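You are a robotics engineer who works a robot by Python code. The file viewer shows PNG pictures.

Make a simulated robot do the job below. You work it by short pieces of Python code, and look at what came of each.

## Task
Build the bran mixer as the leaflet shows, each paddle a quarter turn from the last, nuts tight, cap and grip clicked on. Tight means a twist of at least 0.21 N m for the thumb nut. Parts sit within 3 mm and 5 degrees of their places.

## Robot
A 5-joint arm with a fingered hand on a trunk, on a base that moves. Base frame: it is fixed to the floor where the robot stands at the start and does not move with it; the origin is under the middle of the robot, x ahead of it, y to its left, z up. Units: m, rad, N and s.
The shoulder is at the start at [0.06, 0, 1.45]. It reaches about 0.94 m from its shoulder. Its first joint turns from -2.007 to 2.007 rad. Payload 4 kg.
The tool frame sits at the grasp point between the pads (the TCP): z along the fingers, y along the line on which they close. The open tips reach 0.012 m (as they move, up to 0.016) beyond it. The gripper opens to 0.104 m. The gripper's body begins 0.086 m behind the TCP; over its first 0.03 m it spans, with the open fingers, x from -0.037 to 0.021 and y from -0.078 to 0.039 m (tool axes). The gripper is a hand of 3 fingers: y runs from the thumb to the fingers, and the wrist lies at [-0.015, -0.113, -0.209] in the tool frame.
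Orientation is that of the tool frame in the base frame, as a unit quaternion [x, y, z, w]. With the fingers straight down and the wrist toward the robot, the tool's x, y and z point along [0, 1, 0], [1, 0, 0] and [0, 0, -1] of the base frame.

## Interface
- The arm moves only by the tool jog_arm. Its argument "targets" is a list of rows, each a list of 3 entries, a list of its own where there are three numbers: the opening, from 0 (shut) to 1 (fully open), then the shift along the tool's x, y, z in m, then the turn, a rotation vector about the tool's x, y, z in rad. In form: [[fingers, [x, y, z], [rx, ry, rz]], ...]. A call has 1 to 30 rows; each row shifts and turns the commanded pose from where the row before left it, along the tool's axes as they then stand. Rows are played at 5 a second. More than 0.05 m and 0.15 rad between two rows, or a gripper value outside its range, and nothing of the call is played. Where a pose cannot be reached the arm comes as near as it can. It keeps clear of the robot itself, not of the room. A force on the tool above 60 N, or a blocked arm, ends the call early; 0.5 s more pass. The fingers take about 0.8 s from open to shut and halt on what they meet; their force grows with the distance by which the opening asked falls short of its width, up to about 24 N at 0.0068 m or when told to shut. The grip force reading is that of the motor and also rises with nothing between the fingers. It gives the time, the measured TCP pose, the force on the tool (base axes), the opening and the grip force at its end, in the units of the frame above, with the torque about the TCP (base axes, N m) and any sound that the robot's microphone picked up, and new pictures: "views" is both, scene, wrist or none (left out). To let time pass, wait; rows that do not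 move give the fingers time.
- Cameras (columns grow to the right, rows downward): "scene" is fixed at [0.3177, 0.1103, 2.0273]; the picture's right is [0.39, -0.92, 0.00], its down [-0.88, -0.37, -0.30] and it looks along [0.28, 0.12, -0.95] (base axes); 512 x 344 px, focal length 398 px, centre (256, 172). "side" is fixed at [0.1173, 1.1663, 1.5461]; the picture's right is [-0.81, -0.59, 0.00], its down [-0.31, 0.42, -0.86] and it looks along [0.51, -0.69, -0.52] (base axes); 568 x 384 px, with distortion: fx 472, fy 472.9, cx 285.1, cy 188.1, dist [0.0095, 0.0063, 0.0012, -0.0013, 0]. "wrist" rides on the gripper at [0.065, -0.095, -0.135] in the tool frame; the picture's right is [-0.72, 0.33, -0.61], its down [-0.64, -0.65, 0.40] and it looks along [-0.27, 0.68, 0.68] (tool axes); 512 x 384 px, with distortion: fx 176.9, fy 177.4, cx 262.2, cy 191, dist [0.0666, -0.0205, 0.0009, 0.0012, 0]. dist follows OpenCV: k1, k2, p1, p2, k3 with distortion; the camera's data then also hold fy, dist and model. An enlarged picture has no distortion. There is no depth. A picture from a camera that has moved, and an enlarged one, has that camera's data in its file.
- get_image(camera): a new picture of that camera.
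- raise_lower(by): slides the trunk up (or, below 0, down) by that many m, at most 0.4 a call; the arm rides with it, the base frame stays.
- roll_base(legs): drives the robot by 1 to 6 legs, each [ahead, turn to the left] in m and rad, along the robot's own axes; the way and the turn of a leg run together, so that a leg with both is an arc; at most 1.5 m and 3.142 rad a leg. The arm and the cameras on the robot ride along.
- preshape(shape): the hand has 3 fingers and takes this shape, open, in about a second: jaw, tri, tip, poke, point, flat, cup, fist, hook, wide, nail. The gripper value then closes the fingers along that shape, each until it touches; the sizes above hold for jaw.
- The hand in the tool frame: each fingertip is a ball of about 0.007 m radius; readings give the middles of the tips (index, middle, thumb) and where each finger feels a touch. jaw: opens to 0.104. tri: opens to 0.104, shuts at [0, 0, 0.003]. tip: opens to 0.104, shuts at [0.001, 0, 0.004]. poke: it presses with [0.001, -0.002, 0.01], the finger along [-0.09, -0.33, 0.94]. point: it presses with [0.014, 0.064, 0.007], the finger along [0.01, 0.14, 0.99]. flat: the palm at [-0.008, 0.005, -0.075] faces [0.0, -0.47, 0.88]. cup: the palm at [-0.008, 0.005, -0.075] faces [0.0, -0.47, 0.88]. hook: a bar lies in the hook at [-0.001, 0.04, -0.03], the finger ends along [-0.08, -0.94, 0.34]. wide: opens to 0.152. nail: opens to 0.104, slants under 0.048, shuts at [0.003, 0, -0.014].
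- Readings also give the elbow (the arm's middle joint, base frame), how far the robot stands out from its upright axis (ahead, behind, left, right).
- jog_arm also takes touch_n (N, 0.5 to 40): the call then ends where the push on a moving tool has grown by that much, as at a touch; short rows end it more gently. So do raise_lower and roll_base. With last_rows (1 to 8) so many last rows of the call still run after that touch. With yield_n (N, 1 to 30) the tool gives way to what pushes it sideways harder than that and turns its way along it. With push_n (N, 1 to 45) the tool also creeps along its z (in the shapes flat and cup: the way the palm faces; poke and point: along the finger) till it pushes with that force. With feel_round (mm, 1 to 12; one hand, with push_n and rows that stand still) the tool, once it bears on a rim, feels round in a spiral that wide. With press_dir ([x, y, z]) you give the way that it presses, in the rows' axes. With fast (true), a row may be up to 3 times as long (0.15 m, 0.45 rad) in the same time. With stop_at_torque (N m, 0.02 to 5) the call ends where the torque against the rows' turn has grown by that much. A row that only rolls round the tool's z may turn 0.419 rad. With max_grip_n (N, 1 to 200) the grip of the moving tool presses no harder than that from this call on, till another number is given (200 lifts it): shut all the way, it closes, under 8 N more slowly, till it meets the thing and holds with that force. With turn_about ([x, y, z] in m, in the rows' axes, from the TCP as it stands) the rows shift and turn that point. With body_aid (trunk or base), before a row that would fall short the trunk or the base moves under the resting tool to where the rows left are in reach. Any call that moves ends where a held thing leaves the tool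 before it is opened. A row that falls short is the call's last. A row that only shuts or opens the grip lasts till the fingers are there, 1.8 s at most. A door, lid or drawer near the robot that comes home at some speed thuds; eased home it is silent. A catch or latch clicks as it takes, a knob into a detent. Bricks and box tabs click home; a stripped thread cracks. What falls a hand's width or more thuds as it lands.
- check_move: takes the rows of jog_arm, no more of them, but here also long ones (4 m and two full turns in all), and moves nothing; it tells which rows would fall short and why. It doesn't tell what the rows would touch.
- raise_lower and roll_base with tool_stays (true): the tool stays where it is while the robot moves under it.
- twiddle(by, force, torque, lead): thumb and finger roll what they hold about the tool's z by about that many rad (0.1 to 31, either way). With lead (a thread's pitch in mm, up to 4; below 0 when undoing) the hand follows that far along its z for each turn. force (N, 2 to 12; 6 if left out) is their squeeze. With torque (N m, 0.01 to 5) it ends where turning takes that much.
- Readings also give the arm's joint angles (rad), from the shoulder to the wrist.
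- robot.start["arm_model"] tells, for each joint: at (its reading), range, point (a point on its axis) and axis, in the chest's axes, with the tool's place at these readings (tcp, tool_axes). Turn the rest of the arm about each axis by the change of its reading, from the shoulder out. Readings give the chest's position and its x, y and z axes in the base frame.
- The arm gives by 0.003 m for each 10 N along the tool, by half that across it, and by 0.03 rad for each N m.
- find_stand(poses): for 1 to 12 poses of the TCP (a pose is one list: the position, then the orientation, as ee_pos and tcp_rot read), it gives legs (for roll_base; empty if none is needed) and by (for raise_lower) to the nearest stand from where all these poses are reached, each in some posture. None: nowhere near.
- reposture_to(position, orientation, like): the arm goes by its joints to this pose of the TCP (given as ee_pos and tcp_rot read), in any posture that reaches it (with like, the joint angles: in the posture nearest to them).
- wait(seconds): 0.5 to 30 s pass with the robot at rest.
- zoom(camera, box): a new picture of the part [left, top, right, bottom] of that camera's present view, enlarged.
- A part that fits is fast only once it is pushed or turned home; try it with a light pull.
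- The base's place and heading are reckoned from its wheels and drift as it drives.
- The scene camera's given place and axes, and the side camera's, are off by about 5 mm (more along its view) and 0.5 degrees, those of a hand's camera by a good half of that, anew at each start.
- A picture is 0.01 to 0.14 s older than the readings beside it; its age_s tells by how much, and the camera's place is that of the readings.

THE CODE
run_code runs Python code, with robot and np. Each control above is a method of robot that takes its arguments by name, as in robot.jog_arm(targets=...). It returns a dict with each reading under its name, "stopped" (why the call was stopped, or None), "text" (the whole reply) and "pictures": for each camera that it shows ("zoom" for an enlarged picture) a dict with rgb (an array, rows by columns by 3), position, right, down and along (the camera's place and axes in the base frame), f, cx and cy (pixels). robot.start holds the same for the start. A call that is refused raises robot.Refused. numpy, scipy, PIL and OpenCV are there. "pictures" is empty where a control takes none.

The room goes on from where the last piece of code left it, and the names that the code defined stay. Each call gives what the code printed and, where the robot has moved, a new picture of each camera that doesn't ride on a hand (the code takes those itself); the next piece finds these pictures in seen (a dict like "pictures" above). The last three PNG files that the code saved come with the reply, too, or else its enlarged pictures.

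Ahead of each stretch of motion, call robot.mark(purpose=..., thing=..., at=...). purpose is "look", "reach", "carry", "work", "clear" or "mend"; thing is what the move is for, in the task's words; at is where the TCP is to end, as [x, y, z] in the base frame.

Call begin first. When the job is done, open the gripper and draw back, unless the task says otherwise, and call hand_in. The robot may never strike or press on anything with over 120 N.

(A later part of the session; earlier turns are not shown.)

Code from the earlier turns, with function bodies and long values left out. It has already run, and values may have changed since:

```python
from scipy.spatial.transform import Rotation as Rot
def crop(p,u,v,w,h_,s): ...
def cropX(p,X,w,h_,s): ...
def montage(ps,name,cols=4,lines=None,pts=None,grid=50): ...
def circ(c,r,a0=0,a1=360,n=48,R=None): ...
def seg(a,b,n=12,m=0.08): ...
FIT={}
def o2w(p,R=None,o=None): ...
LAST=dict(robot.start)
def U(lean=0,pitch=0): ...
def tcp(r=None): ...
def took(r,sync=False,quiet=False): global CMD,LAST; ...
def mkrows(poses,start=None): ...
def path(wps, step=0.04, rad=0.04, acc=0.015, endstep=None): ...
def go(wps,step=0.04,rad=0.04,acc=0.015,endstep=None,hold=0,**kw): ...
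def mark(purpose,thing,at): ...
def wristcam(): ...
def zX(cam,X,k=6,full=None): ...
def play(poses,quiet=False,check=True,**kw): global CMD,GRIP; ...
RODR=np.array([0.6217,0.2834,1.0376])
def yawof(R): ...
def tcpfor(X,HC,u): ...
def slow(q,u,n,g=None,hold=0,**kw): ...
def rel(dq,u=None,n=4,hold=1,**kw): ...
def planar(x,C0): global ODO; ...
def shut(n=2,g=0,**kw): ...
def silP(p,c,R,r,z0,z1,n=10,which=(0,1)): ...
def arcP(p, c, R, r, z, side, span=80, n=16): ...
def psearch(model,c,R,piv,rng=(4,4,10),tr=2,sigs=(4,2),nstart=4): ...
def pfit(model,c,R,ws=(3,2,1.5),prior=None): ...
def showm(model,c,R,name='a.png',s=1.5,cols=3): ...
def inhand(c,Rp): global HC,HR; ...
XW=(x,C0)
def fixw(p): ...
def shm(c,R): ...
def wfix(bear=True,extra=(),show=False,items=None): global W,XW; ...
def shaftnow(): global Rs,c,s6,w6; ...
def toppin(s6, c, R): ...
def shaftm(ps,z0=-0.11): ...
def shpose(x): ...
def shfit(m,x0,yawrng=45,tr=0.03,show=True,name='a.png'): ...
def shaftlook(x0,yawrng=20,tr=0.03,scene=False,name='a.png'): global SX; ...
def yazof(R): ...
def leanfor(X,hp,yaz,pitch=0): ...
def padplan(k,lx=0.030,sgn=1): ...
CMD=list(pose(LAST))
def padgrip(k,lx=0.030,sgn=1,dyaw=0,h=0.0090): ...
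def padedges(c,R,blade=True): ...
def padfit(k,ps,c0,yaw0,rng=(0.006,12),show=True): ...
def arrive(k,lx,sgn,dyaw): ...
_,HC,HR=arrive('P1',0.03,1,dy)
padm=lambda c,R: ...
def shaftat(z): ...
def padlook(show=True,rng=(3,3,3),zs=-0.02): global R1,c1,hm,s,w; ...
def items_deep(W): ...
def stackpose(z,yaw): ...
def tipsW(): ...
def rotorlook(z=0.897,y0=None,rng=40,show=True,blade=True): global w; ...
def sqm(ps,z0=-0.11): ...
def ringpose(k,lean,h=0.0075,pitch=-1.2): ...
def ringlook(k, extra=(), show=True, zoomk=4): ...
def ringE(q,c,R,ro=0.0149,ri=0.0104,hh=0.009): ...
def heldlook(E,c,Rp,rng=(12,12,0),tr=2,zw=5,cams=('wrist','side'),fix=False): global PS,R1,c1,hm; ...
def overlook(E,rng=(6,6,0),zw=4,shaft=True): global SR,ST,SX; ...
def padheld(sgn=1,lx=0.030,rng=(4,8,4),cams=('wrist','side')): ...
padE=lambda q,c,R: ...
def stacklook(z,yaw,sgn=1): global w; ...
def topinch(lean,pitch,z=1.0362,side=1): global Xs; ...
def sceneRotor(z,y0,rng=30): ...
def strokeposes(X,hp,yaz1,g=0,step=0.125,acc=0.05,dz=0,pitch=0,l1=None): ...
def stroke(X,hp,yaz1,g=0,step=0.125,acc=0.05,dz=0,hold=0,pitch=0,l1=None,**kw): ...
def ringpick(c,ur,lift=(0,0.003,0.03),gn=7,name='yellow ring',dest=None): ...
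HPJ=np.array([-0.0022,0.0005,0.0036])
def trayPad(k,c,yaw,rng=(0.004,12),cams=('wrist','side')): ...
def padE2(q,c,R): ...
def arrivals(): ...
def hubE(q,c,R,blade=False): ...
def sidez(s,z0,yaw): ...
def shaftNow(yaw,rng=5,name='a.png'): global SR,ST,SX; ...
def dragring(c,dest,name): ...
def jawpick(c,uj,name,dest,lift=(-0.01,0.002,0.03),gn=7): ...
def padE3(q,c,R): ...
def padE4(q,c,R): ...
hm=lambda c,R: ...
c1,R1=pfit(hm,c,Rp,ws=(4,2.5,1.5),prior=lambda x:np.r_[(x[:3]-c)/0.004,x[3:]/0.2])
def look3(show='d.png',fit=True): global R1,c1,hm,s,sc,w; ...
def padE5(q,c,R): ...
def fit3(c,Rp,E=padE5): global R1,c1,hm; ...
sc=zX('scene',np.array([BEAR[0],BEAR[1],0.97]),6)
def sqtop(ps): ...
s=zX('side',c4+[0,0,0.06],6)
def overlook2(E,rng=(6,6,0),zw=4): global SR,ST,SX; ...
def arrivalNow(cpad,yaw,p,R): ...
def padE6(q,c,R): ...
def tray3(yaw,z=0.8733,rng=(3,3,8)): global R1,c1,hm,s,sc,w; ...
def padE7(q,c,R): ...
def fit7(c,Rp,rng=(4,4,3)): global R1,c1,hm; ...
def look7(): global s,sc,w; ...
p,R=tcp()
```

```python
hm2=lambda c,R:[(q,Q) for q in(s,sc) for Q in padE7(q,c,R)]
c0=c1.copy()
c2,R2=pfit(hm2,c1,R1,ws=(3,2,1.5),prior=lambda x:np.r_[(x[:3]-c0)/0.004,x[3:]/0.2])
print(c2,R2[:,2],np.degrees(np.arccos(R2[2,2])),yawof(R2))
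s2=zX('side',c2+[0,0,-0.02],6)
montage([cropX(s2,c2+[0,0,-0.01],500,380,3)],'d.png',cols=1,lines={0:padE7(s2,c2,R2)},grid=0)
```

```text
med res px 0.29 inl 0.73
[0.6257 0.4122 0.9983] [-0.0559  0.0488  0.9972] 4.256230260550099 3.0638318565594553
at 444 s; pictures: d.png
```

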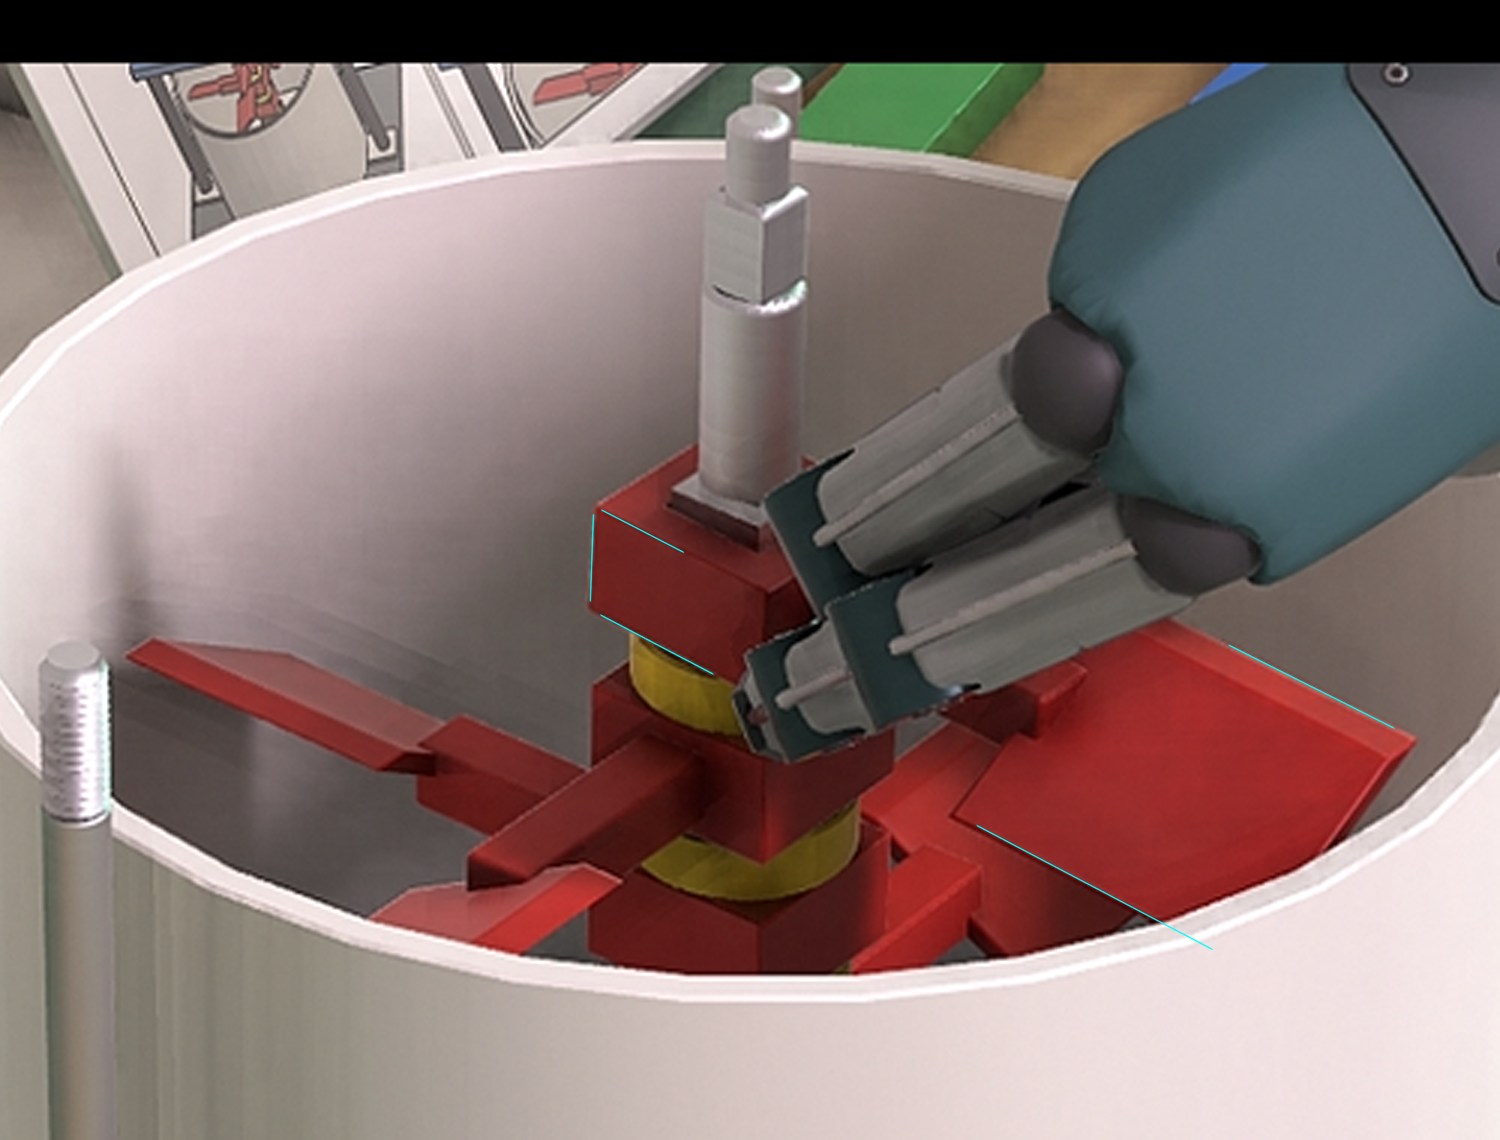

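```python
print(FIT['sl1'],FIT['sl2'])
p0,R0=o2w(*CMD);u0=R0.T@[0,0,-1.]
uj=U(0,0)
X=np.array([*FIT['sl1'][:2],1.05]);q=tcpfor(X,HPJ,uj)
wps=[(p0+[-0.012,0,0.115],u0,0.25),(np.array([0.70,0.16,1.11]),U(15,0),0.5),(q,uj,1.0)]
ps=path(wps,0.04,0.05,0.012,0.008)
for g,a,b in ps:print(a.round(3),round(g,2))
rows,_=mkrows(ps[:30]);print(robot.check_move(targets=rows)['text'])
```

```text
[ 0.8123 -0.0533  1.0054  0.009   0.0045] [ 0.8199 -0.133   1.0053  0.0089  0.0045]
[0.597 0.413 1.002] 0.25
[0.594 0.413 1.025] 0.25
[0.591 0.413 1.061] 0.25
[0.593 0.399 1.096] 0.26
[0.608 0.365 1.106] 0.3
[0.623 0.331 1.107] 0.33
[0.638 0.299 1.107] 0.36
[0.652 0.268 1.108] 0.39
[0.665 0.238 1.109] 0.42
[0.678 0.209 1.109] 0.45
[0.691 0.18  1.109] 0.49
[0.706 0.149 1.105] 0.53
[0.723 0.117 1.099] 0.6
[0.74  0.084 1.09 ] 0.68
[0.758 0.05  1.081] 0.76
[0.776 0.016 1.072] 0.84
[ 0.79  -0.011  1.064] 0.9
[ 0.801 -0.031  1.059] 0.95
[ 0.808 -0.044  1.055] 0.98
[ 0.812 -0.051  1.054] 1.0
every row is in reach
fingertips at the last pose, as now bent (base frame): [[0.83, -0.052, 1.052], [0.804, -0.059, 1.105], [0.788, -0.05, 1.053]]
at 444 s; pictures: scene, side
```

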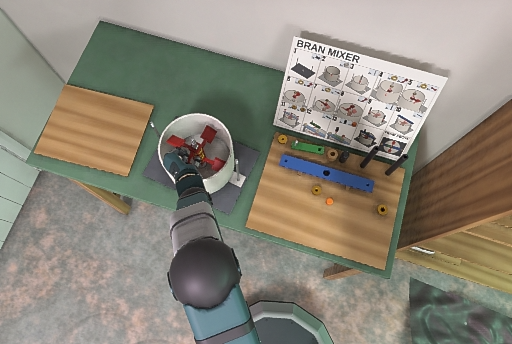

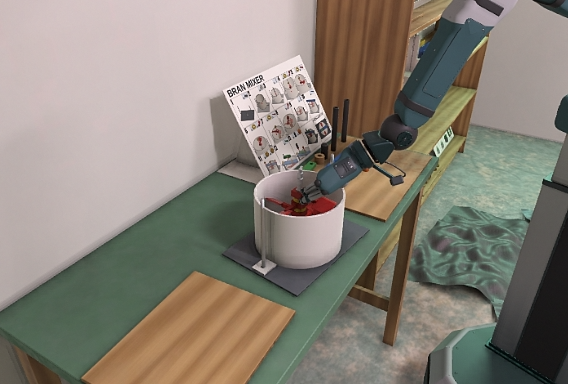

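```python
mark('reach','sleeve 1',(0.8123,-0.0533,0.992))
r=play(ps)
r=took(robot.preshape(shape='jaw'));GRIP=1.0
cs=ringlook('sl1')
s=zX('side',c2+[-0.02,0,0],6);sc=zX('scene',c2+[-0.03,0,0],6)
montage([cropX(s,c2+[-0.02,0,-0.01],330,230,2.4),cropX(sc,c2+[-0.03,0,0],200,200,2.4)],'d.png',cols=2,lines={0:padE7(s,c2,R2),1:padE7(sc,c2,R2)},grid=0)
```

```text
t 448.2 tcp [ 0.8098 -0.0519  1.055 ] lean/pitch [0.   0.16] yaz -3.08 F [0.5, -0.2, -0.5] M [-0.04, 0.06, -0.01] gap 0.095 0.1 stop None {}
t 449.7 tcp [ 0.8101 -0.052   1.0548] lean/pitch [0.08 0.08] yaz -3.08 F [-0.7, 0.6, 0.3] M [-0.01, -0.04, -0.02] gap 0.0961 0.1 stop None {}
med res px 0.22 inl 0.97
sl1 seen at [ 0.8123 -0.0523] off mm [0.0047 0.9638]
at 453 s; pictures: scene, side, a.png, d.png
```

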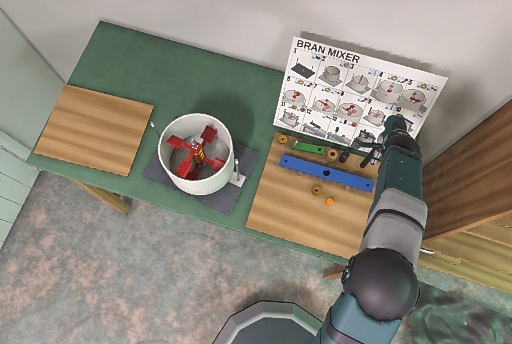

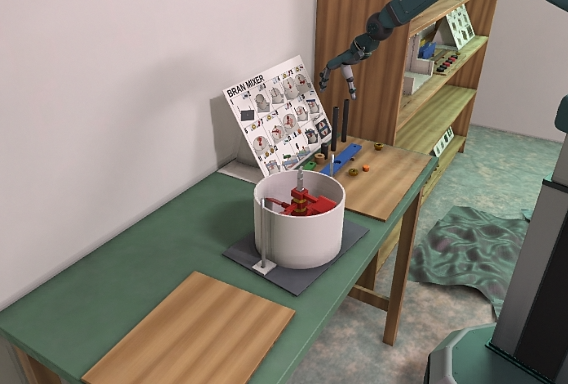

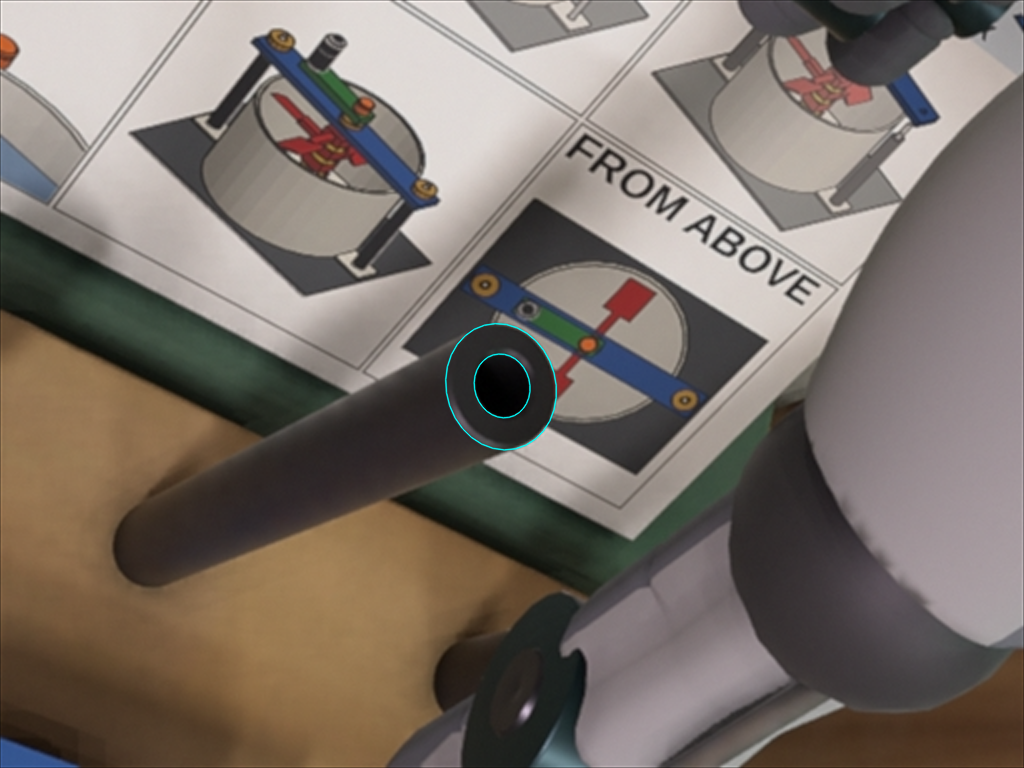

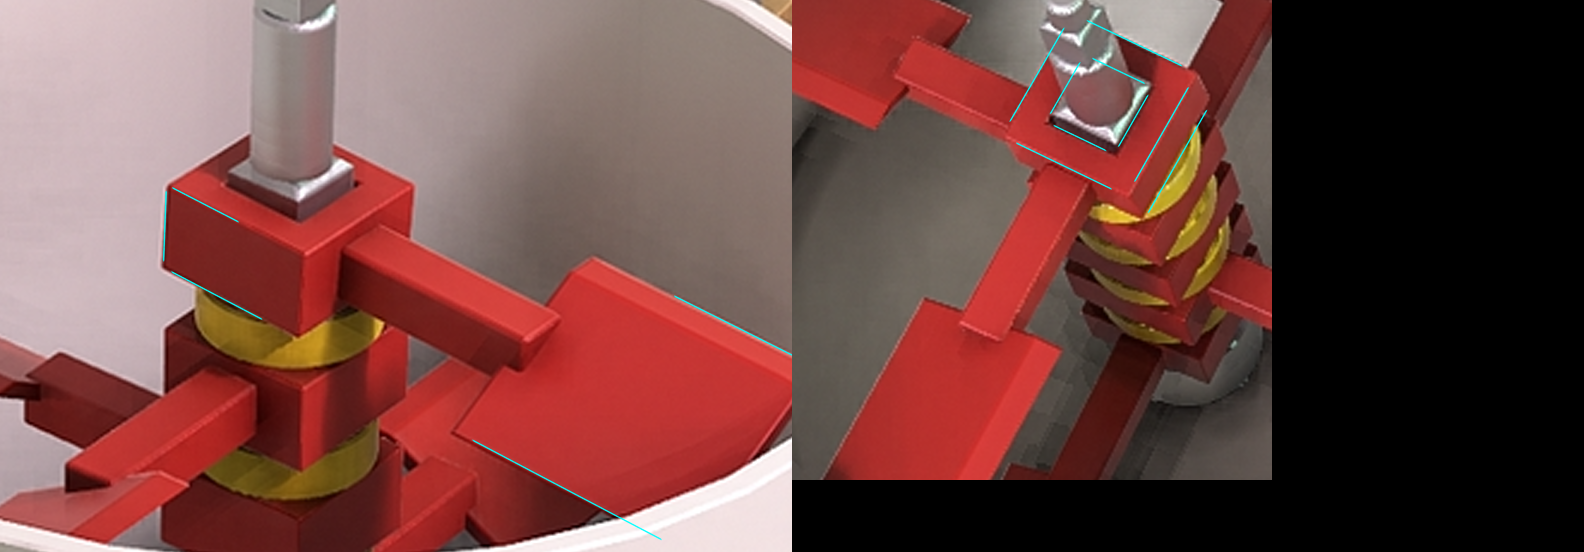

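```python
def pad5E(q,c,R):
    a=0.0139;P=lambda *v:c+R@np.array(v)
    if q['cam']=='scene':
        return [seg(P(a,-a,0),P(a,a,0),10),seg(P(a,a,0),P(-a,a,0),10),seg(P(a,-a,0),P(-a,-a,0),10),seg(P(-a,a,0),P(-a,0.002,0),6),seg(P(-a,a,-0.016),P(a,a,-0.016),8),
                seg(P(0.047,0.0165,0),P(0.0896,0.0165,0),10),seg(P(0.047,-0.0168,-0.0152),P(0.0896,-0.0168,-0.0152),10)]
    return [seg(P(-a,-a,0),P(a,-a,0),10),seg(P(a,-a,0),P(a,a,0),10),seg(P(-a,-a,0),P(-a,0,0),6),seg(P(a,a,0),P(0,a,0),6),seg(P(-a,-a,-0.016),P(a,-a,-0.016),10),seg(P(-a,-a,0),P(-a,-a,-0.016),6),seg(P(a,-a,0),P(a,-a,-0.016),6),seg(P(a,a,0),P(a,a,-0.012),6),
            seg(P(0.047,-0.0168,-0.0152),P(0.075,-0.0168,-0.0152),10),seg(P(0.047,0.0165,0),P(0.0896,0.0165,0),10)]
def lookp5():
    global c2,R2
    s=zX('side',c2+[-0.03,0,-0.005],6);sc=zX('scene',c2+[-0.035,0,0],6)
    hm2=lambda c,R:[(q,Q) for q in(s,sc) for Q in pad5E(q,c,R)];c0=c2.copy()
    c2,R2=pfit(hm2,c2,R2,ws=(3,2,1.5),prior=lambda x:np.r_[(x[:3]-c0)/0.004,x[3:]/0.2])
    print(c2,np.degrees(R2[:,2][:2]),'tilt',np.degrees(np.arccos(R2[2,2])),'yaw',np.degrees(yawof(R2)))
    montage([cropX(s,c2+[-0.035,0,-0.01],420,280,2.4),cropX(sc,c2+[-0.035,0,0],250,280,2.4)],'d.png',cols=2,lines={0:pad5E(s,c2,R2),1:pad5E(sc,c2,R2)},grid=0)
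lookp5()
```

```text
med res px 0.21 inl 0.86
[0.6257 0.412  0.9975] [-3.5859  0.0729] tilt 3.589004400665096 yaw 176.4816312670187
at 456 s; pictures: none, as the robot has not moved
```

```python
X=np.array([cs[0],cs[1],0.990]);q=tcpfor(X,HPJ,uj)
r=go([(q+[0,0,0.035],uj,0.5),(q,uj,0.36)],step=0.016,rad=0.01,acc=0.008,endstep=0.004)
p,R=tcp();print('centre in tool',R.T@(X-p))
def slE(q,c,R,L=0.148,z0=-0.03):
    # sleeve: c is the middle of its top
    return silP(q,c,R,0.009,z0,-L+0.003,n=16)+[arcP(q,c,R,0.009,-L,1,80)]
W=wristcam();w=zX('wrist',cs-[0,0,0.04],2.5,W);s=zX('side',cs-[0,0,0.04],6)
montage([crop(w,256,192,512,384,1.6),crop(s,284,192,568,384,1.6)],'a.png',cols=2,lines={0:slE(w,cs,np.eye(3))+[circ(cs,0.009)],1:slE(s,cs,np.eye(3))},grid=0)
```

```text
t 459.7 tcp [ 0.8102 -0.0509  0.9936] lean/pitch [0.08 0.08] yaz -3.08 F [-0.9, -0.5, 0.8] M [0.01, -0.02, 0.01] gap 0.0417 3.7 stop None {}
centre in tool [-0.0013  0.0022  0.0036]
at 460 s; pictures: scene, side, a.png
```

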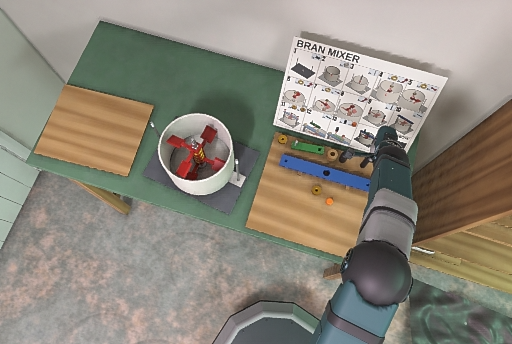

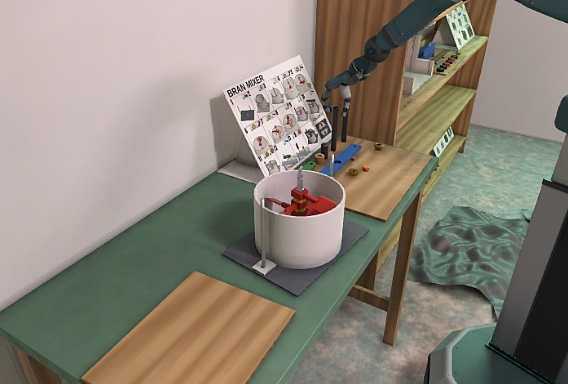

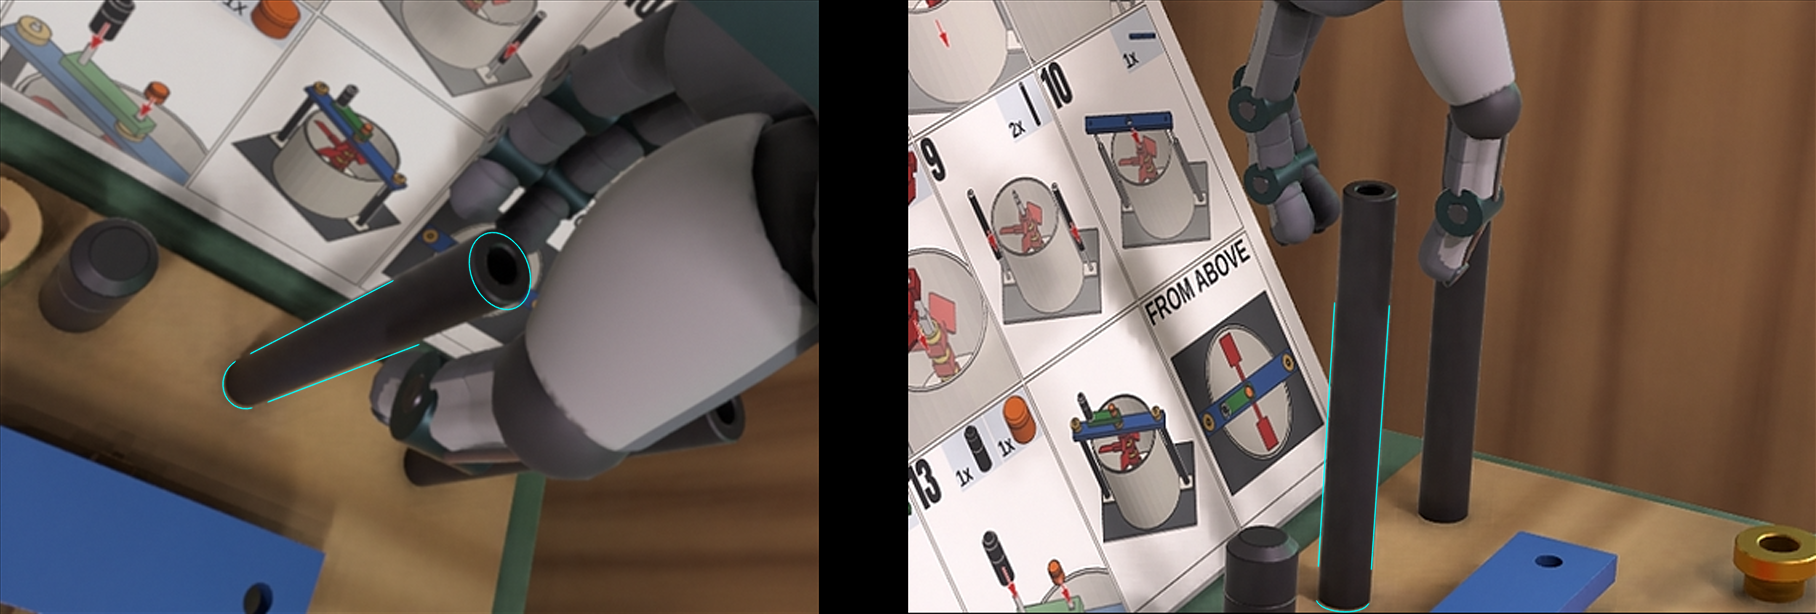

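```python
d=X-(p+R@HPJ);d[2]=0;print(d)
r=rel(0.75*d,n=2,hold=0,g=0.27)
r=shut(2,g=0,max_grip_n=7)
if LAST['finger_force']<5:r=shut(2,g=0)
print(LAST['fingertips'])
mark('carry','sleeve 1',(RODR[0],RODR[1],0.995))
p0=o2w(*CMD)[0];r=go([(p0+[-0.004,0,0.045],uj)],step=0.015,rad=0.006,acc=0.005,endstep=0.008);print(LAST['fingertips'])
def slook(c,Rp=np.eye(3),fix=False,rng=(3,3,0),tr=2):
    global c1,R1,hm,PS
    W_=W if fix else wristcam();w=zX('wrist',c+Rp@[0,0,-0.06],3,W_);w=fixw(w) if fix else w
    PS=[w,zX('side',c+Rp@[0,0,-0.085],5.5 if c[1]<0.2 else 4)]
    hm=lambda c,R:[(q,Q) for q in PS for Q in slE(q,c,R)]+[(PS[0],arcP(PS[0],c,R,0.009,0,-1,60))]
    c1,R1=psearch(hm,c,Rp,c,rng=rng,tr=tr,nstart=2);c1,R1=pfit(hm,c1,R1,prior=lambda x:np.r_[(x[:3]-c)/0.004,x[3:]/0.2])
    showm(hm,c1,R1,s=1.6);inhand(c1,R1);print('bottom',c1-0.148*R1[:,2])
p,R=tcp();slook(p+R@[-0.0022,0.0005,-0.0118])
```

```text
[0.0018 0.0008 0.    ]
t 461.0 tcp [ 0.8113 -0.0515  0.9941] lean/pitch [-0.08 -0.08] yaz -3.0 F [-0.2, 1.0, 0.3] M [0.0, -0.01, -0.01] gap 0.0284 0.1 stop None {}
t 462.5 tcp [ 0.8117 -0.051   0.994 ] lean/pitch [-0.08 -0.08] yaz -3.0 F [-0.8, 0.4, 0.2] M [0.02, 0.02, 0.0] gap 0.0124 3.1 stop None {'touch': [[0.0034, 0.0069, 0.0041], [-0.0072, 0.008, 0.0043], [-0.0005, -0.0072, 0.0028]]}
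t 463.1 tcp [ 0.8113 -0.0482  0.9947] lean/pitch [-0.08 -0.08] yaz -3.0 F [0.7, -0.1, -0.3] M [0.01, -0.03, -0.01] gap 0.0116 4.8 stop None {'touch': [[0.0033, 0.0069, 0.003], [-0.0081, 0.0087, 0.0033], [-0.0004, -0.0081, 0.0024]]}
[[0.006, 0.0123, 0.0043], [-0.0112, 0.0123, 0.0036], [-0.0002, -0.0144, 0.0026]]
t 464.6 tcp [ 0.8067 -0.0482  1.0388] lean/pitch [-0.08 -0.08] yaz -3.0 F [0.5, -0.6, -1.1] M [0.0, -0.03, -0.01] gap 0.012 4.5 stop None {'touch': [[0.0031, 0.0071, 0.0034], [-0.0082, 0.0074, 0.0036], [-0.0008, -0.0069, 0.0028]]}
[[0.006, 0.0123, 0.0043], [-0.0112, 0.0123, 0.0036], [-0.0004, -0.0131, 0.0032]]
med res px 0.32 inl 0.74
c [ 0.8078 -0.05    1.052 ] up [0.012  0.0063 0.9999] yaw -0.03 | in hand [-0.0017  0.0013 -0.0132] lean/pitch [-0.48 -0.75] yaw 2.97
bottom [ 0.8061 -0.0509  0.904 ]
at 465 s; pictures: scene, side, a.png
```

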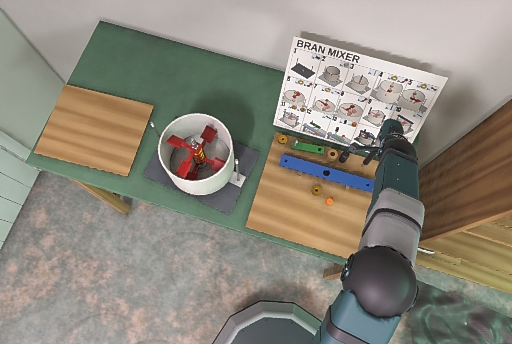

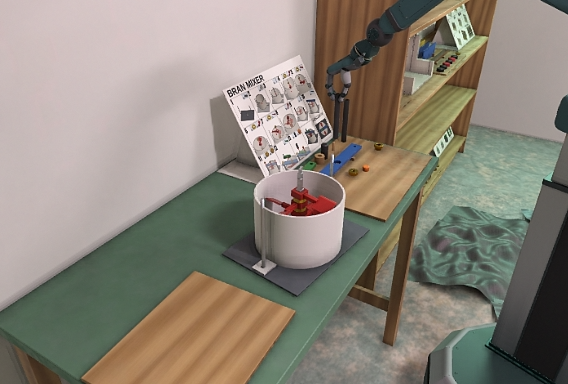

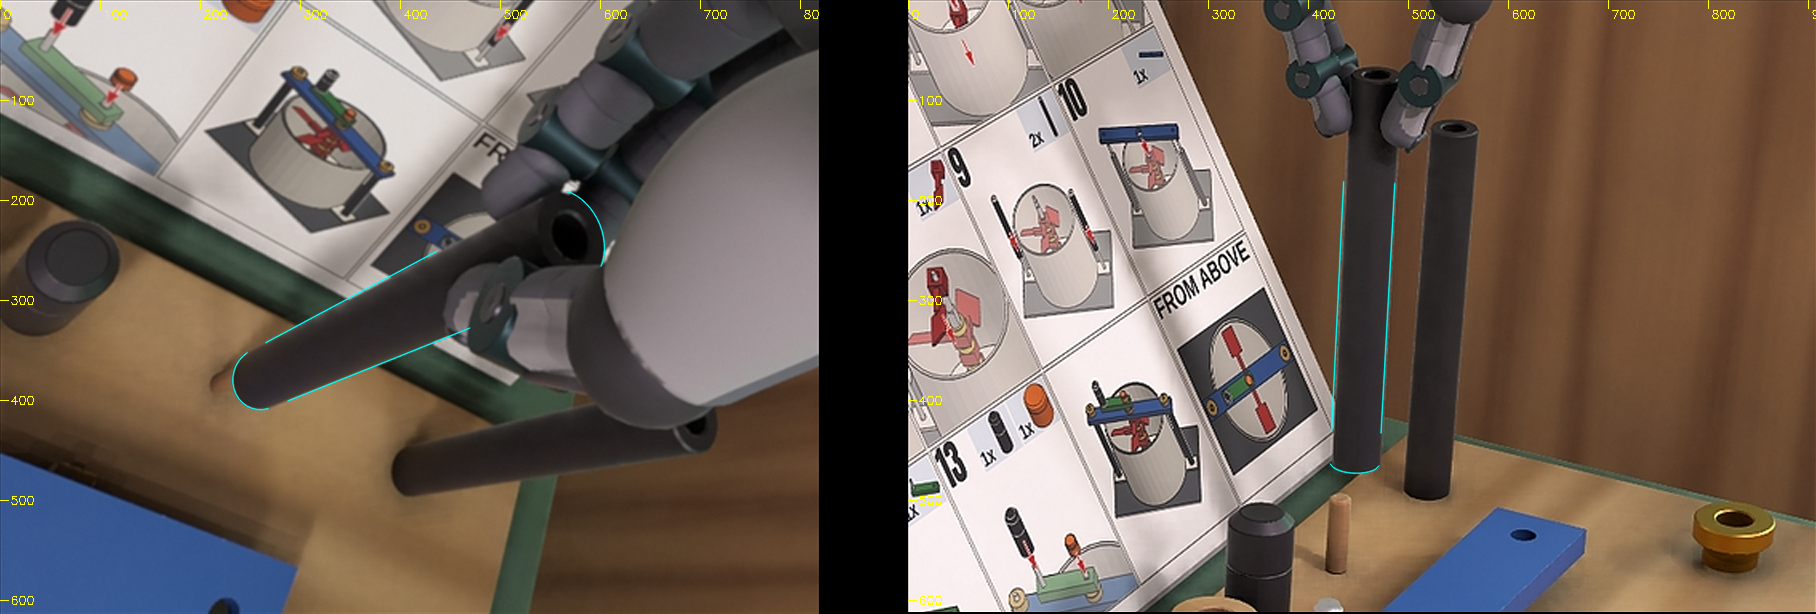

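```python
us=-HR[:,2]/np.linalg.norm(HR[:,2]);HB=HC-0.148*HR[:,2];print(us,HB)
q=tcpfor(RODR+[0,0,0.014],HB,us);p0=o2w(*CMD)[0]
r=go([(np.array([p0[0]-0.02,p0[1]+0.01,1.16]),us),(q+[0.02,-0.04,0.035],us),(q,us)],step=0.035,rad=0.08,acc=0.008,endstep=0.004,hold=1)
print(LAST['fingertips'])
wfix(bear=False,extra=['nut1'])
def slrod(rod,zw=5):
    global c1,R1,hm,PS
    p,R=tcp();x,C0=XW;Q=Rot.from_rotvec(x[3:]).as_matrix();c=Q@(p+R@HC-C0)+C0+x[:3];Rp=Q@R@HR;b=c-0.148*Rp[:,2]
    PS=[fixw(zX('wrist',b+[0,0,0.02],zw,W)),zX('side',b+[0,0,0.035],6)]
    hm=lambda c,R:[(q,Q) for q in PS for Q in slE(q,c,R,z0=-0.06)]
    c1,R1=psearch(hm,c,Rp,c,rng=(2,2,0),tr=2,nstart=2);c1,R1=pfit(hm,c1,R1,prior=lambda x:np.r_[(x[:3]-c)/0.002,x[3:]/0.1])
    hm2=lambda c,R:hm(c,R)+[(q,Q) for q in PS for Q in silP(q,rod,np.eye(3),0.004,-0.022,-0.06)+[circ(rod,0.003)]]
    showm(hm2,c1,R1,s=1.6);inhand(c1,R1);b=c1-0.148*R1[:,2];print('bottom - rod',(b-rod)*1000,'tilt',np.degrees(R1[:2,2]));return b
b=slrod(RODR)
```

```text
[-0.0084 -0.013   0.9999] [-0.003  -0.0006  0.1348]
t 469.1 tcp [0.6183 0.285  1.1871] lean/pitch [-0.51 -0.63] yaz 28.66 F [0.1, 0.1, -1.0] M [0.01, 0.0, 0.02] gap 0.012 4.8 stop None {'touch': [[0.0029, 0.0071, 0.0021], [-0.0087, 0.0082, 0.0042], [-0.0005, -0.0066, 0.0032]]}
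[[0.006, 0.0102, 0.0041], [-0.0112, 0.0123, 0.0036], [-0.0004, -0.0131, 0.0032]]
med res px 0.25 inl 0.74
camera shift mm [ 1.1537 -0.7846  0.0086] rot deg [ 0.1892 -0.0085  0.1342]
med res px 0.38 inl 0.67
c [0.6224 0.2814 1.1987] up [ 0.0189 -0.0174  0.9997] yaw 31.86 | in hand [-0.005   0.002  -0.0117] lean/pitch [ 0.89 -1.1 ] yaw 3.2
bottom - rod [-2.122   0.5767 13.197 ] tilt [ 1.0829 -0.9982]
at 469 s; pictures: scene, side, a.png
```

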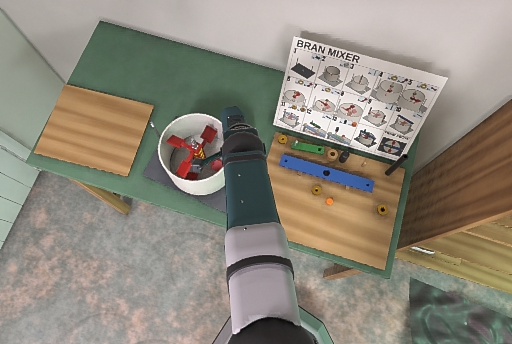

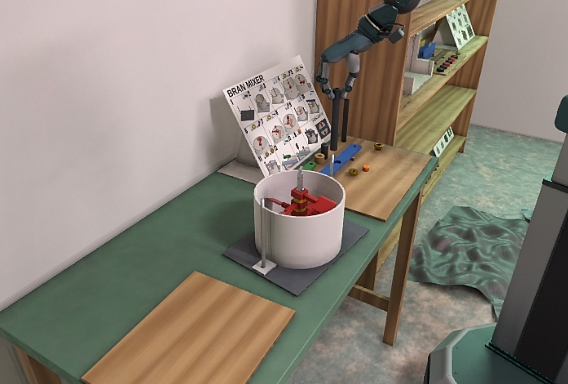

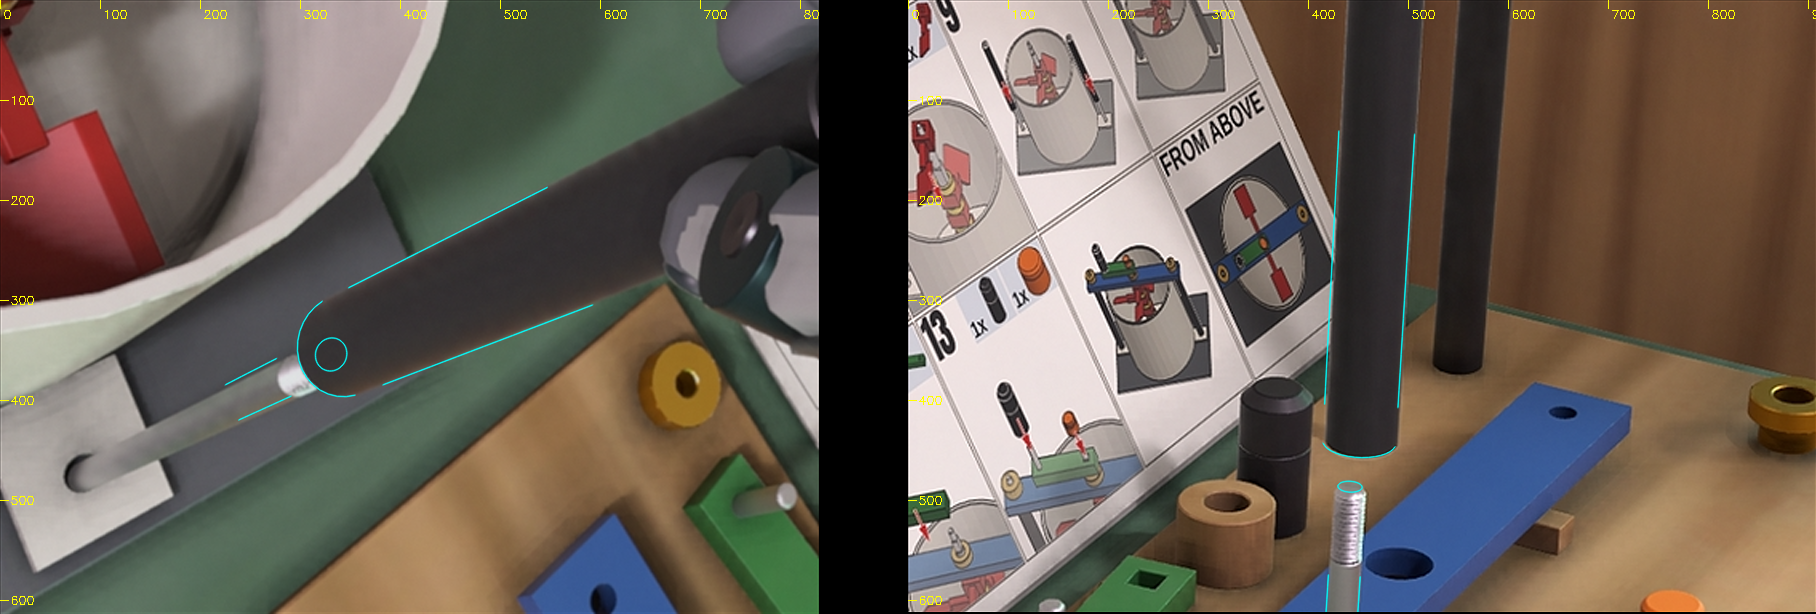

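```python
def slrod(rod,zw=5,show=True):
    global c1,R1,hm,PS
    p,R=tcp();x,C0=XW;Q=Rot.from_rotvec(x[3:]).as_matrix();c=Q@(p+R@HC-C0)+C0+x[:3];Rp=Q@R@HR;b=c-0.148*Rp[:,2]
    PS=[fixw(zX('wrist',b+[0,0,0.02],zw,W)),zX('side',b+[0,0,0.015],6),zX('side',c-[0,0,0.03],6),fixw(zX('wrist',c,5,W))]
    def hm(c,R):
        return [(PS[0],Q) for Q in slE(PS[0],c,R,z0=-0.06)]+[(PS[1],Q) for Q in silP(PS[1],c,R,0.009,-0.11,-0.146,12)+[arcP(PS[1],c,R,0.009,-0.148,1,80)]]+[(PS[2],Q) for Q in silP(PS[2],c,R,0.009,-0.03,-0.075,14)]+[(PS[3],Q) for Q in [circ(c,0.0045,R=R,n=20),arcP(PS[3],c,R,0.009,0,-1,60)]]
    c1,R1=psearch(hm,c,Rp,c,rng=(2,2,0),tr=1,nstart=2);c1,R1=pfit(hm,c1,R1,prior=lambda x:np.r_[(x[:3]-c)/0.002,x[3:]/0.1])
    hm2=lambda c,R:hm(c,R)+[(q,Q) for q in PS[:2] for Q in silP(q,rod,np.eye(3),0.004,-0.022,-0.06)+[circ(rod,0.003)]]
    if show:showm(hm2,c1,R1,s=1.6,cols=2)
    inhand(c1,R1);b=c1-0.148*R1[:,2];print('bottom - rod',(b-rod)*1000,'tilt',np.degrees(R1[:2,2]));return b
HC=np.array([-0.0025,0.0013,-0.0125]);HR=Rot.from_rotvec([0,0,0]).as_matrix()@HR
b=slrod(RODR)
```

```text
med res px 0.38 inl 0.74
c [0.6224 0.2817 1.1987] up [ 0.0199 -0.0134  0.9997] yaw 32.29 | in hand [-0.0047  0.0022 -0.0116] lean/pitch [ 0.71 -1.26] yaw 3.63
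bottom - rod [-2.2916  0.3086 13.1646] tilt [ 1.1401 -0.7659]
at 469 s; pictures: a.png
```

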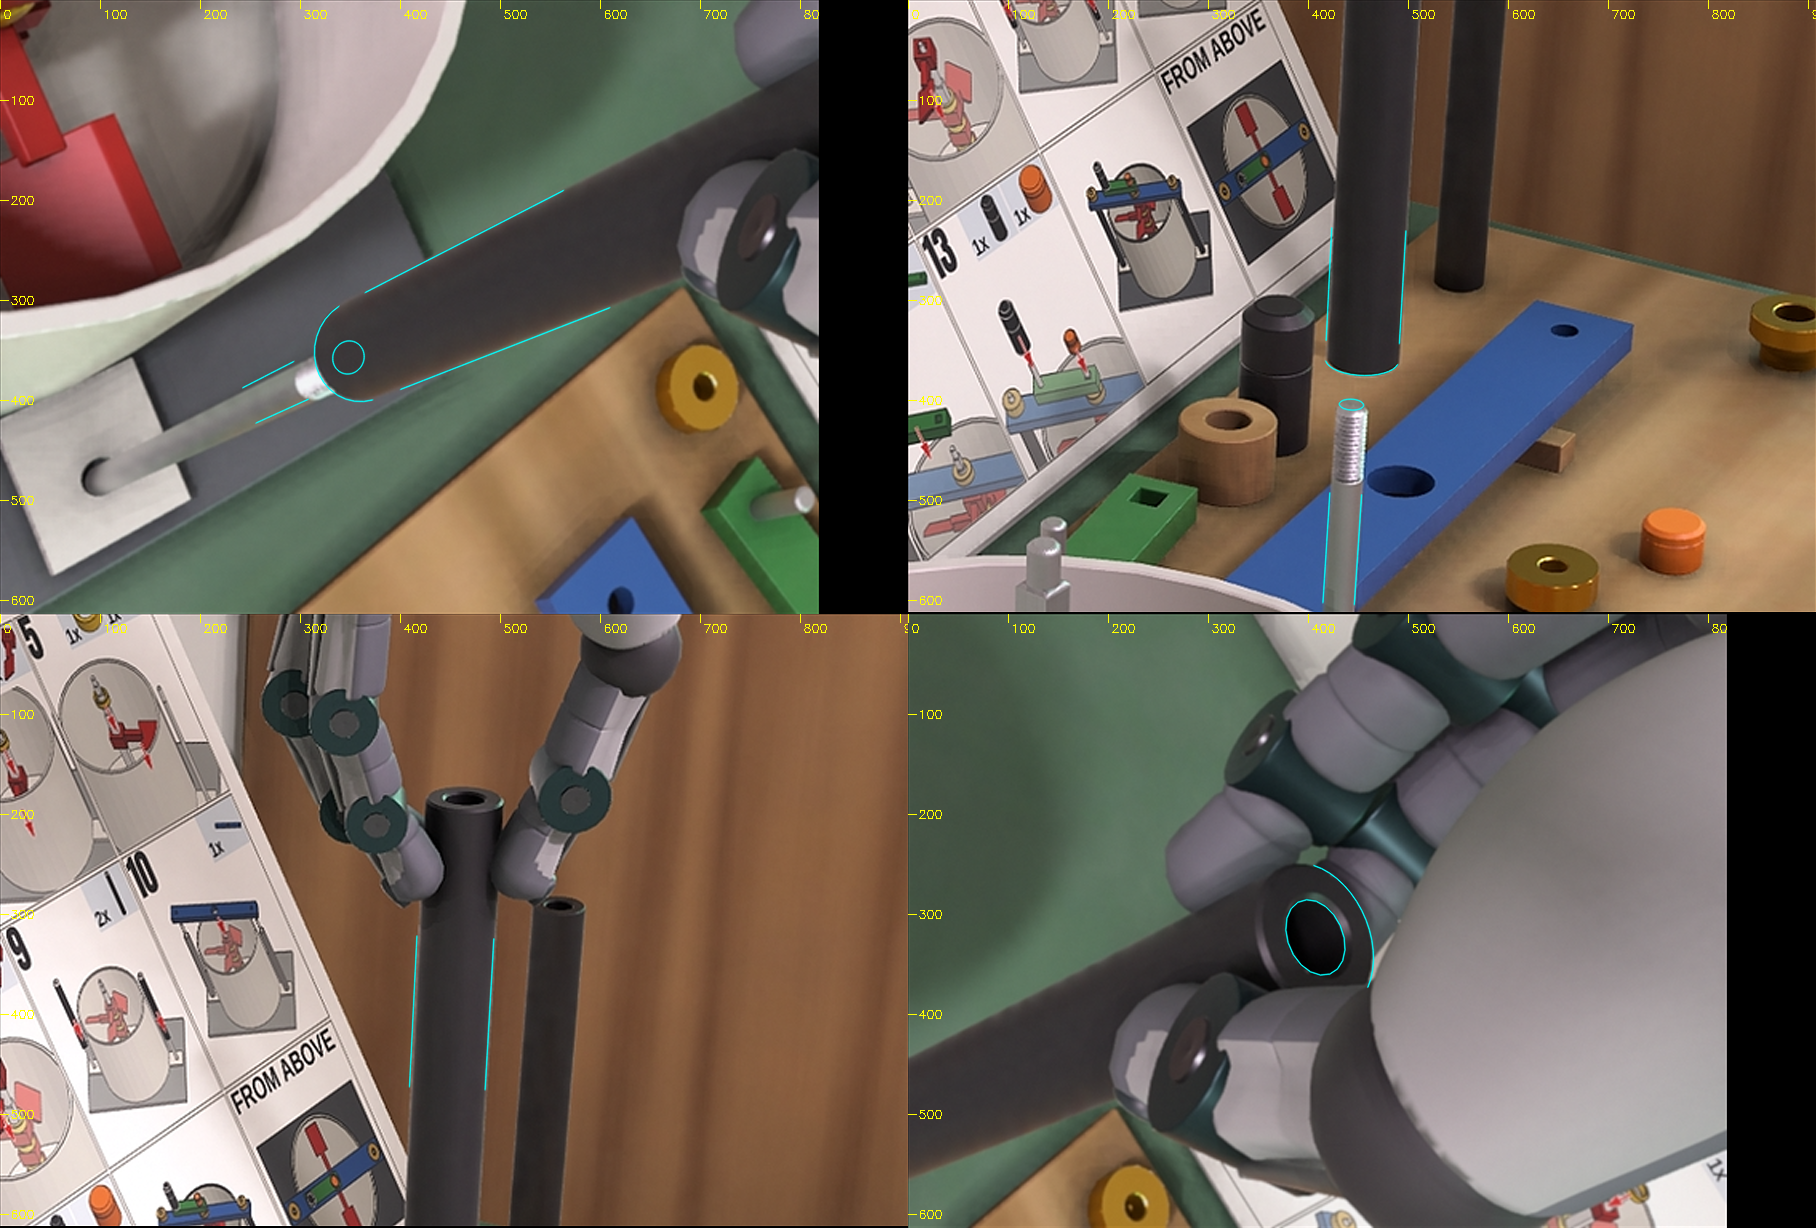

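```python
def slcorr(rod,dz,kt=0.8,kp=0.85,n=3,**kw):
    # turn about the foot to plumb, shift foot to the rod
    b=c1-0.148*R1[:,2];pc,Rc=o2w(*CMD);p,R=tcp();hb=R.T@(b-p)
    rv=np.cross(R1[:,2],[0,0,1.])*kt;Rn=Rot.from_rotvec(rv).as_matrix()@Rc;u=Rn.T@[0,0,-1.]
    d=(rod-b)*kp;d[2]=dz
    return slow(tcpfor(pc+Rc@hb+d,hb,u),u,n,hold=1,**kw)
r=slcorr(RODR,-0.009)
wfix(bear=False,extra=['nut1']);b=slrod(RODR)
```

```text
t 470.0 tcp [0.6182 0.2863 1.177 ] lean/pitch [ 0.45 -1.05] yaz 30.26 F [-0.6, 0.1, -0.7] M [-0.01, 0.0, 0.0] gap 0.0114 5.1 stop None {'touch': [[0.0029, 0.0066, 0.0044], [-0.0091, 0.0076, 0.0043], [-0.0011, -0.0078, 0.0026]]}
med res px 0.25 inl 0.74
camera shift mm [ 0.547  -0.8653  0.9395] rot deg [ 0.1822 -0.0645  0.1641]
med res px 0.32 inl 0.74
c [0.6211 0.2818 1.189 ] up [-0.0095 -0.0065  0.9999] yaw 34.37 | in hand [-0.0055  0.0005 -0.012 ] lean/pitch [ 0.5  -0.39] yaw 4.11
bottom - rod [ 0.8548 -0.6411  3.4263] tilt [-0.5444 -0.3744]
at 470 s; pictures: scene, side, a.png
```

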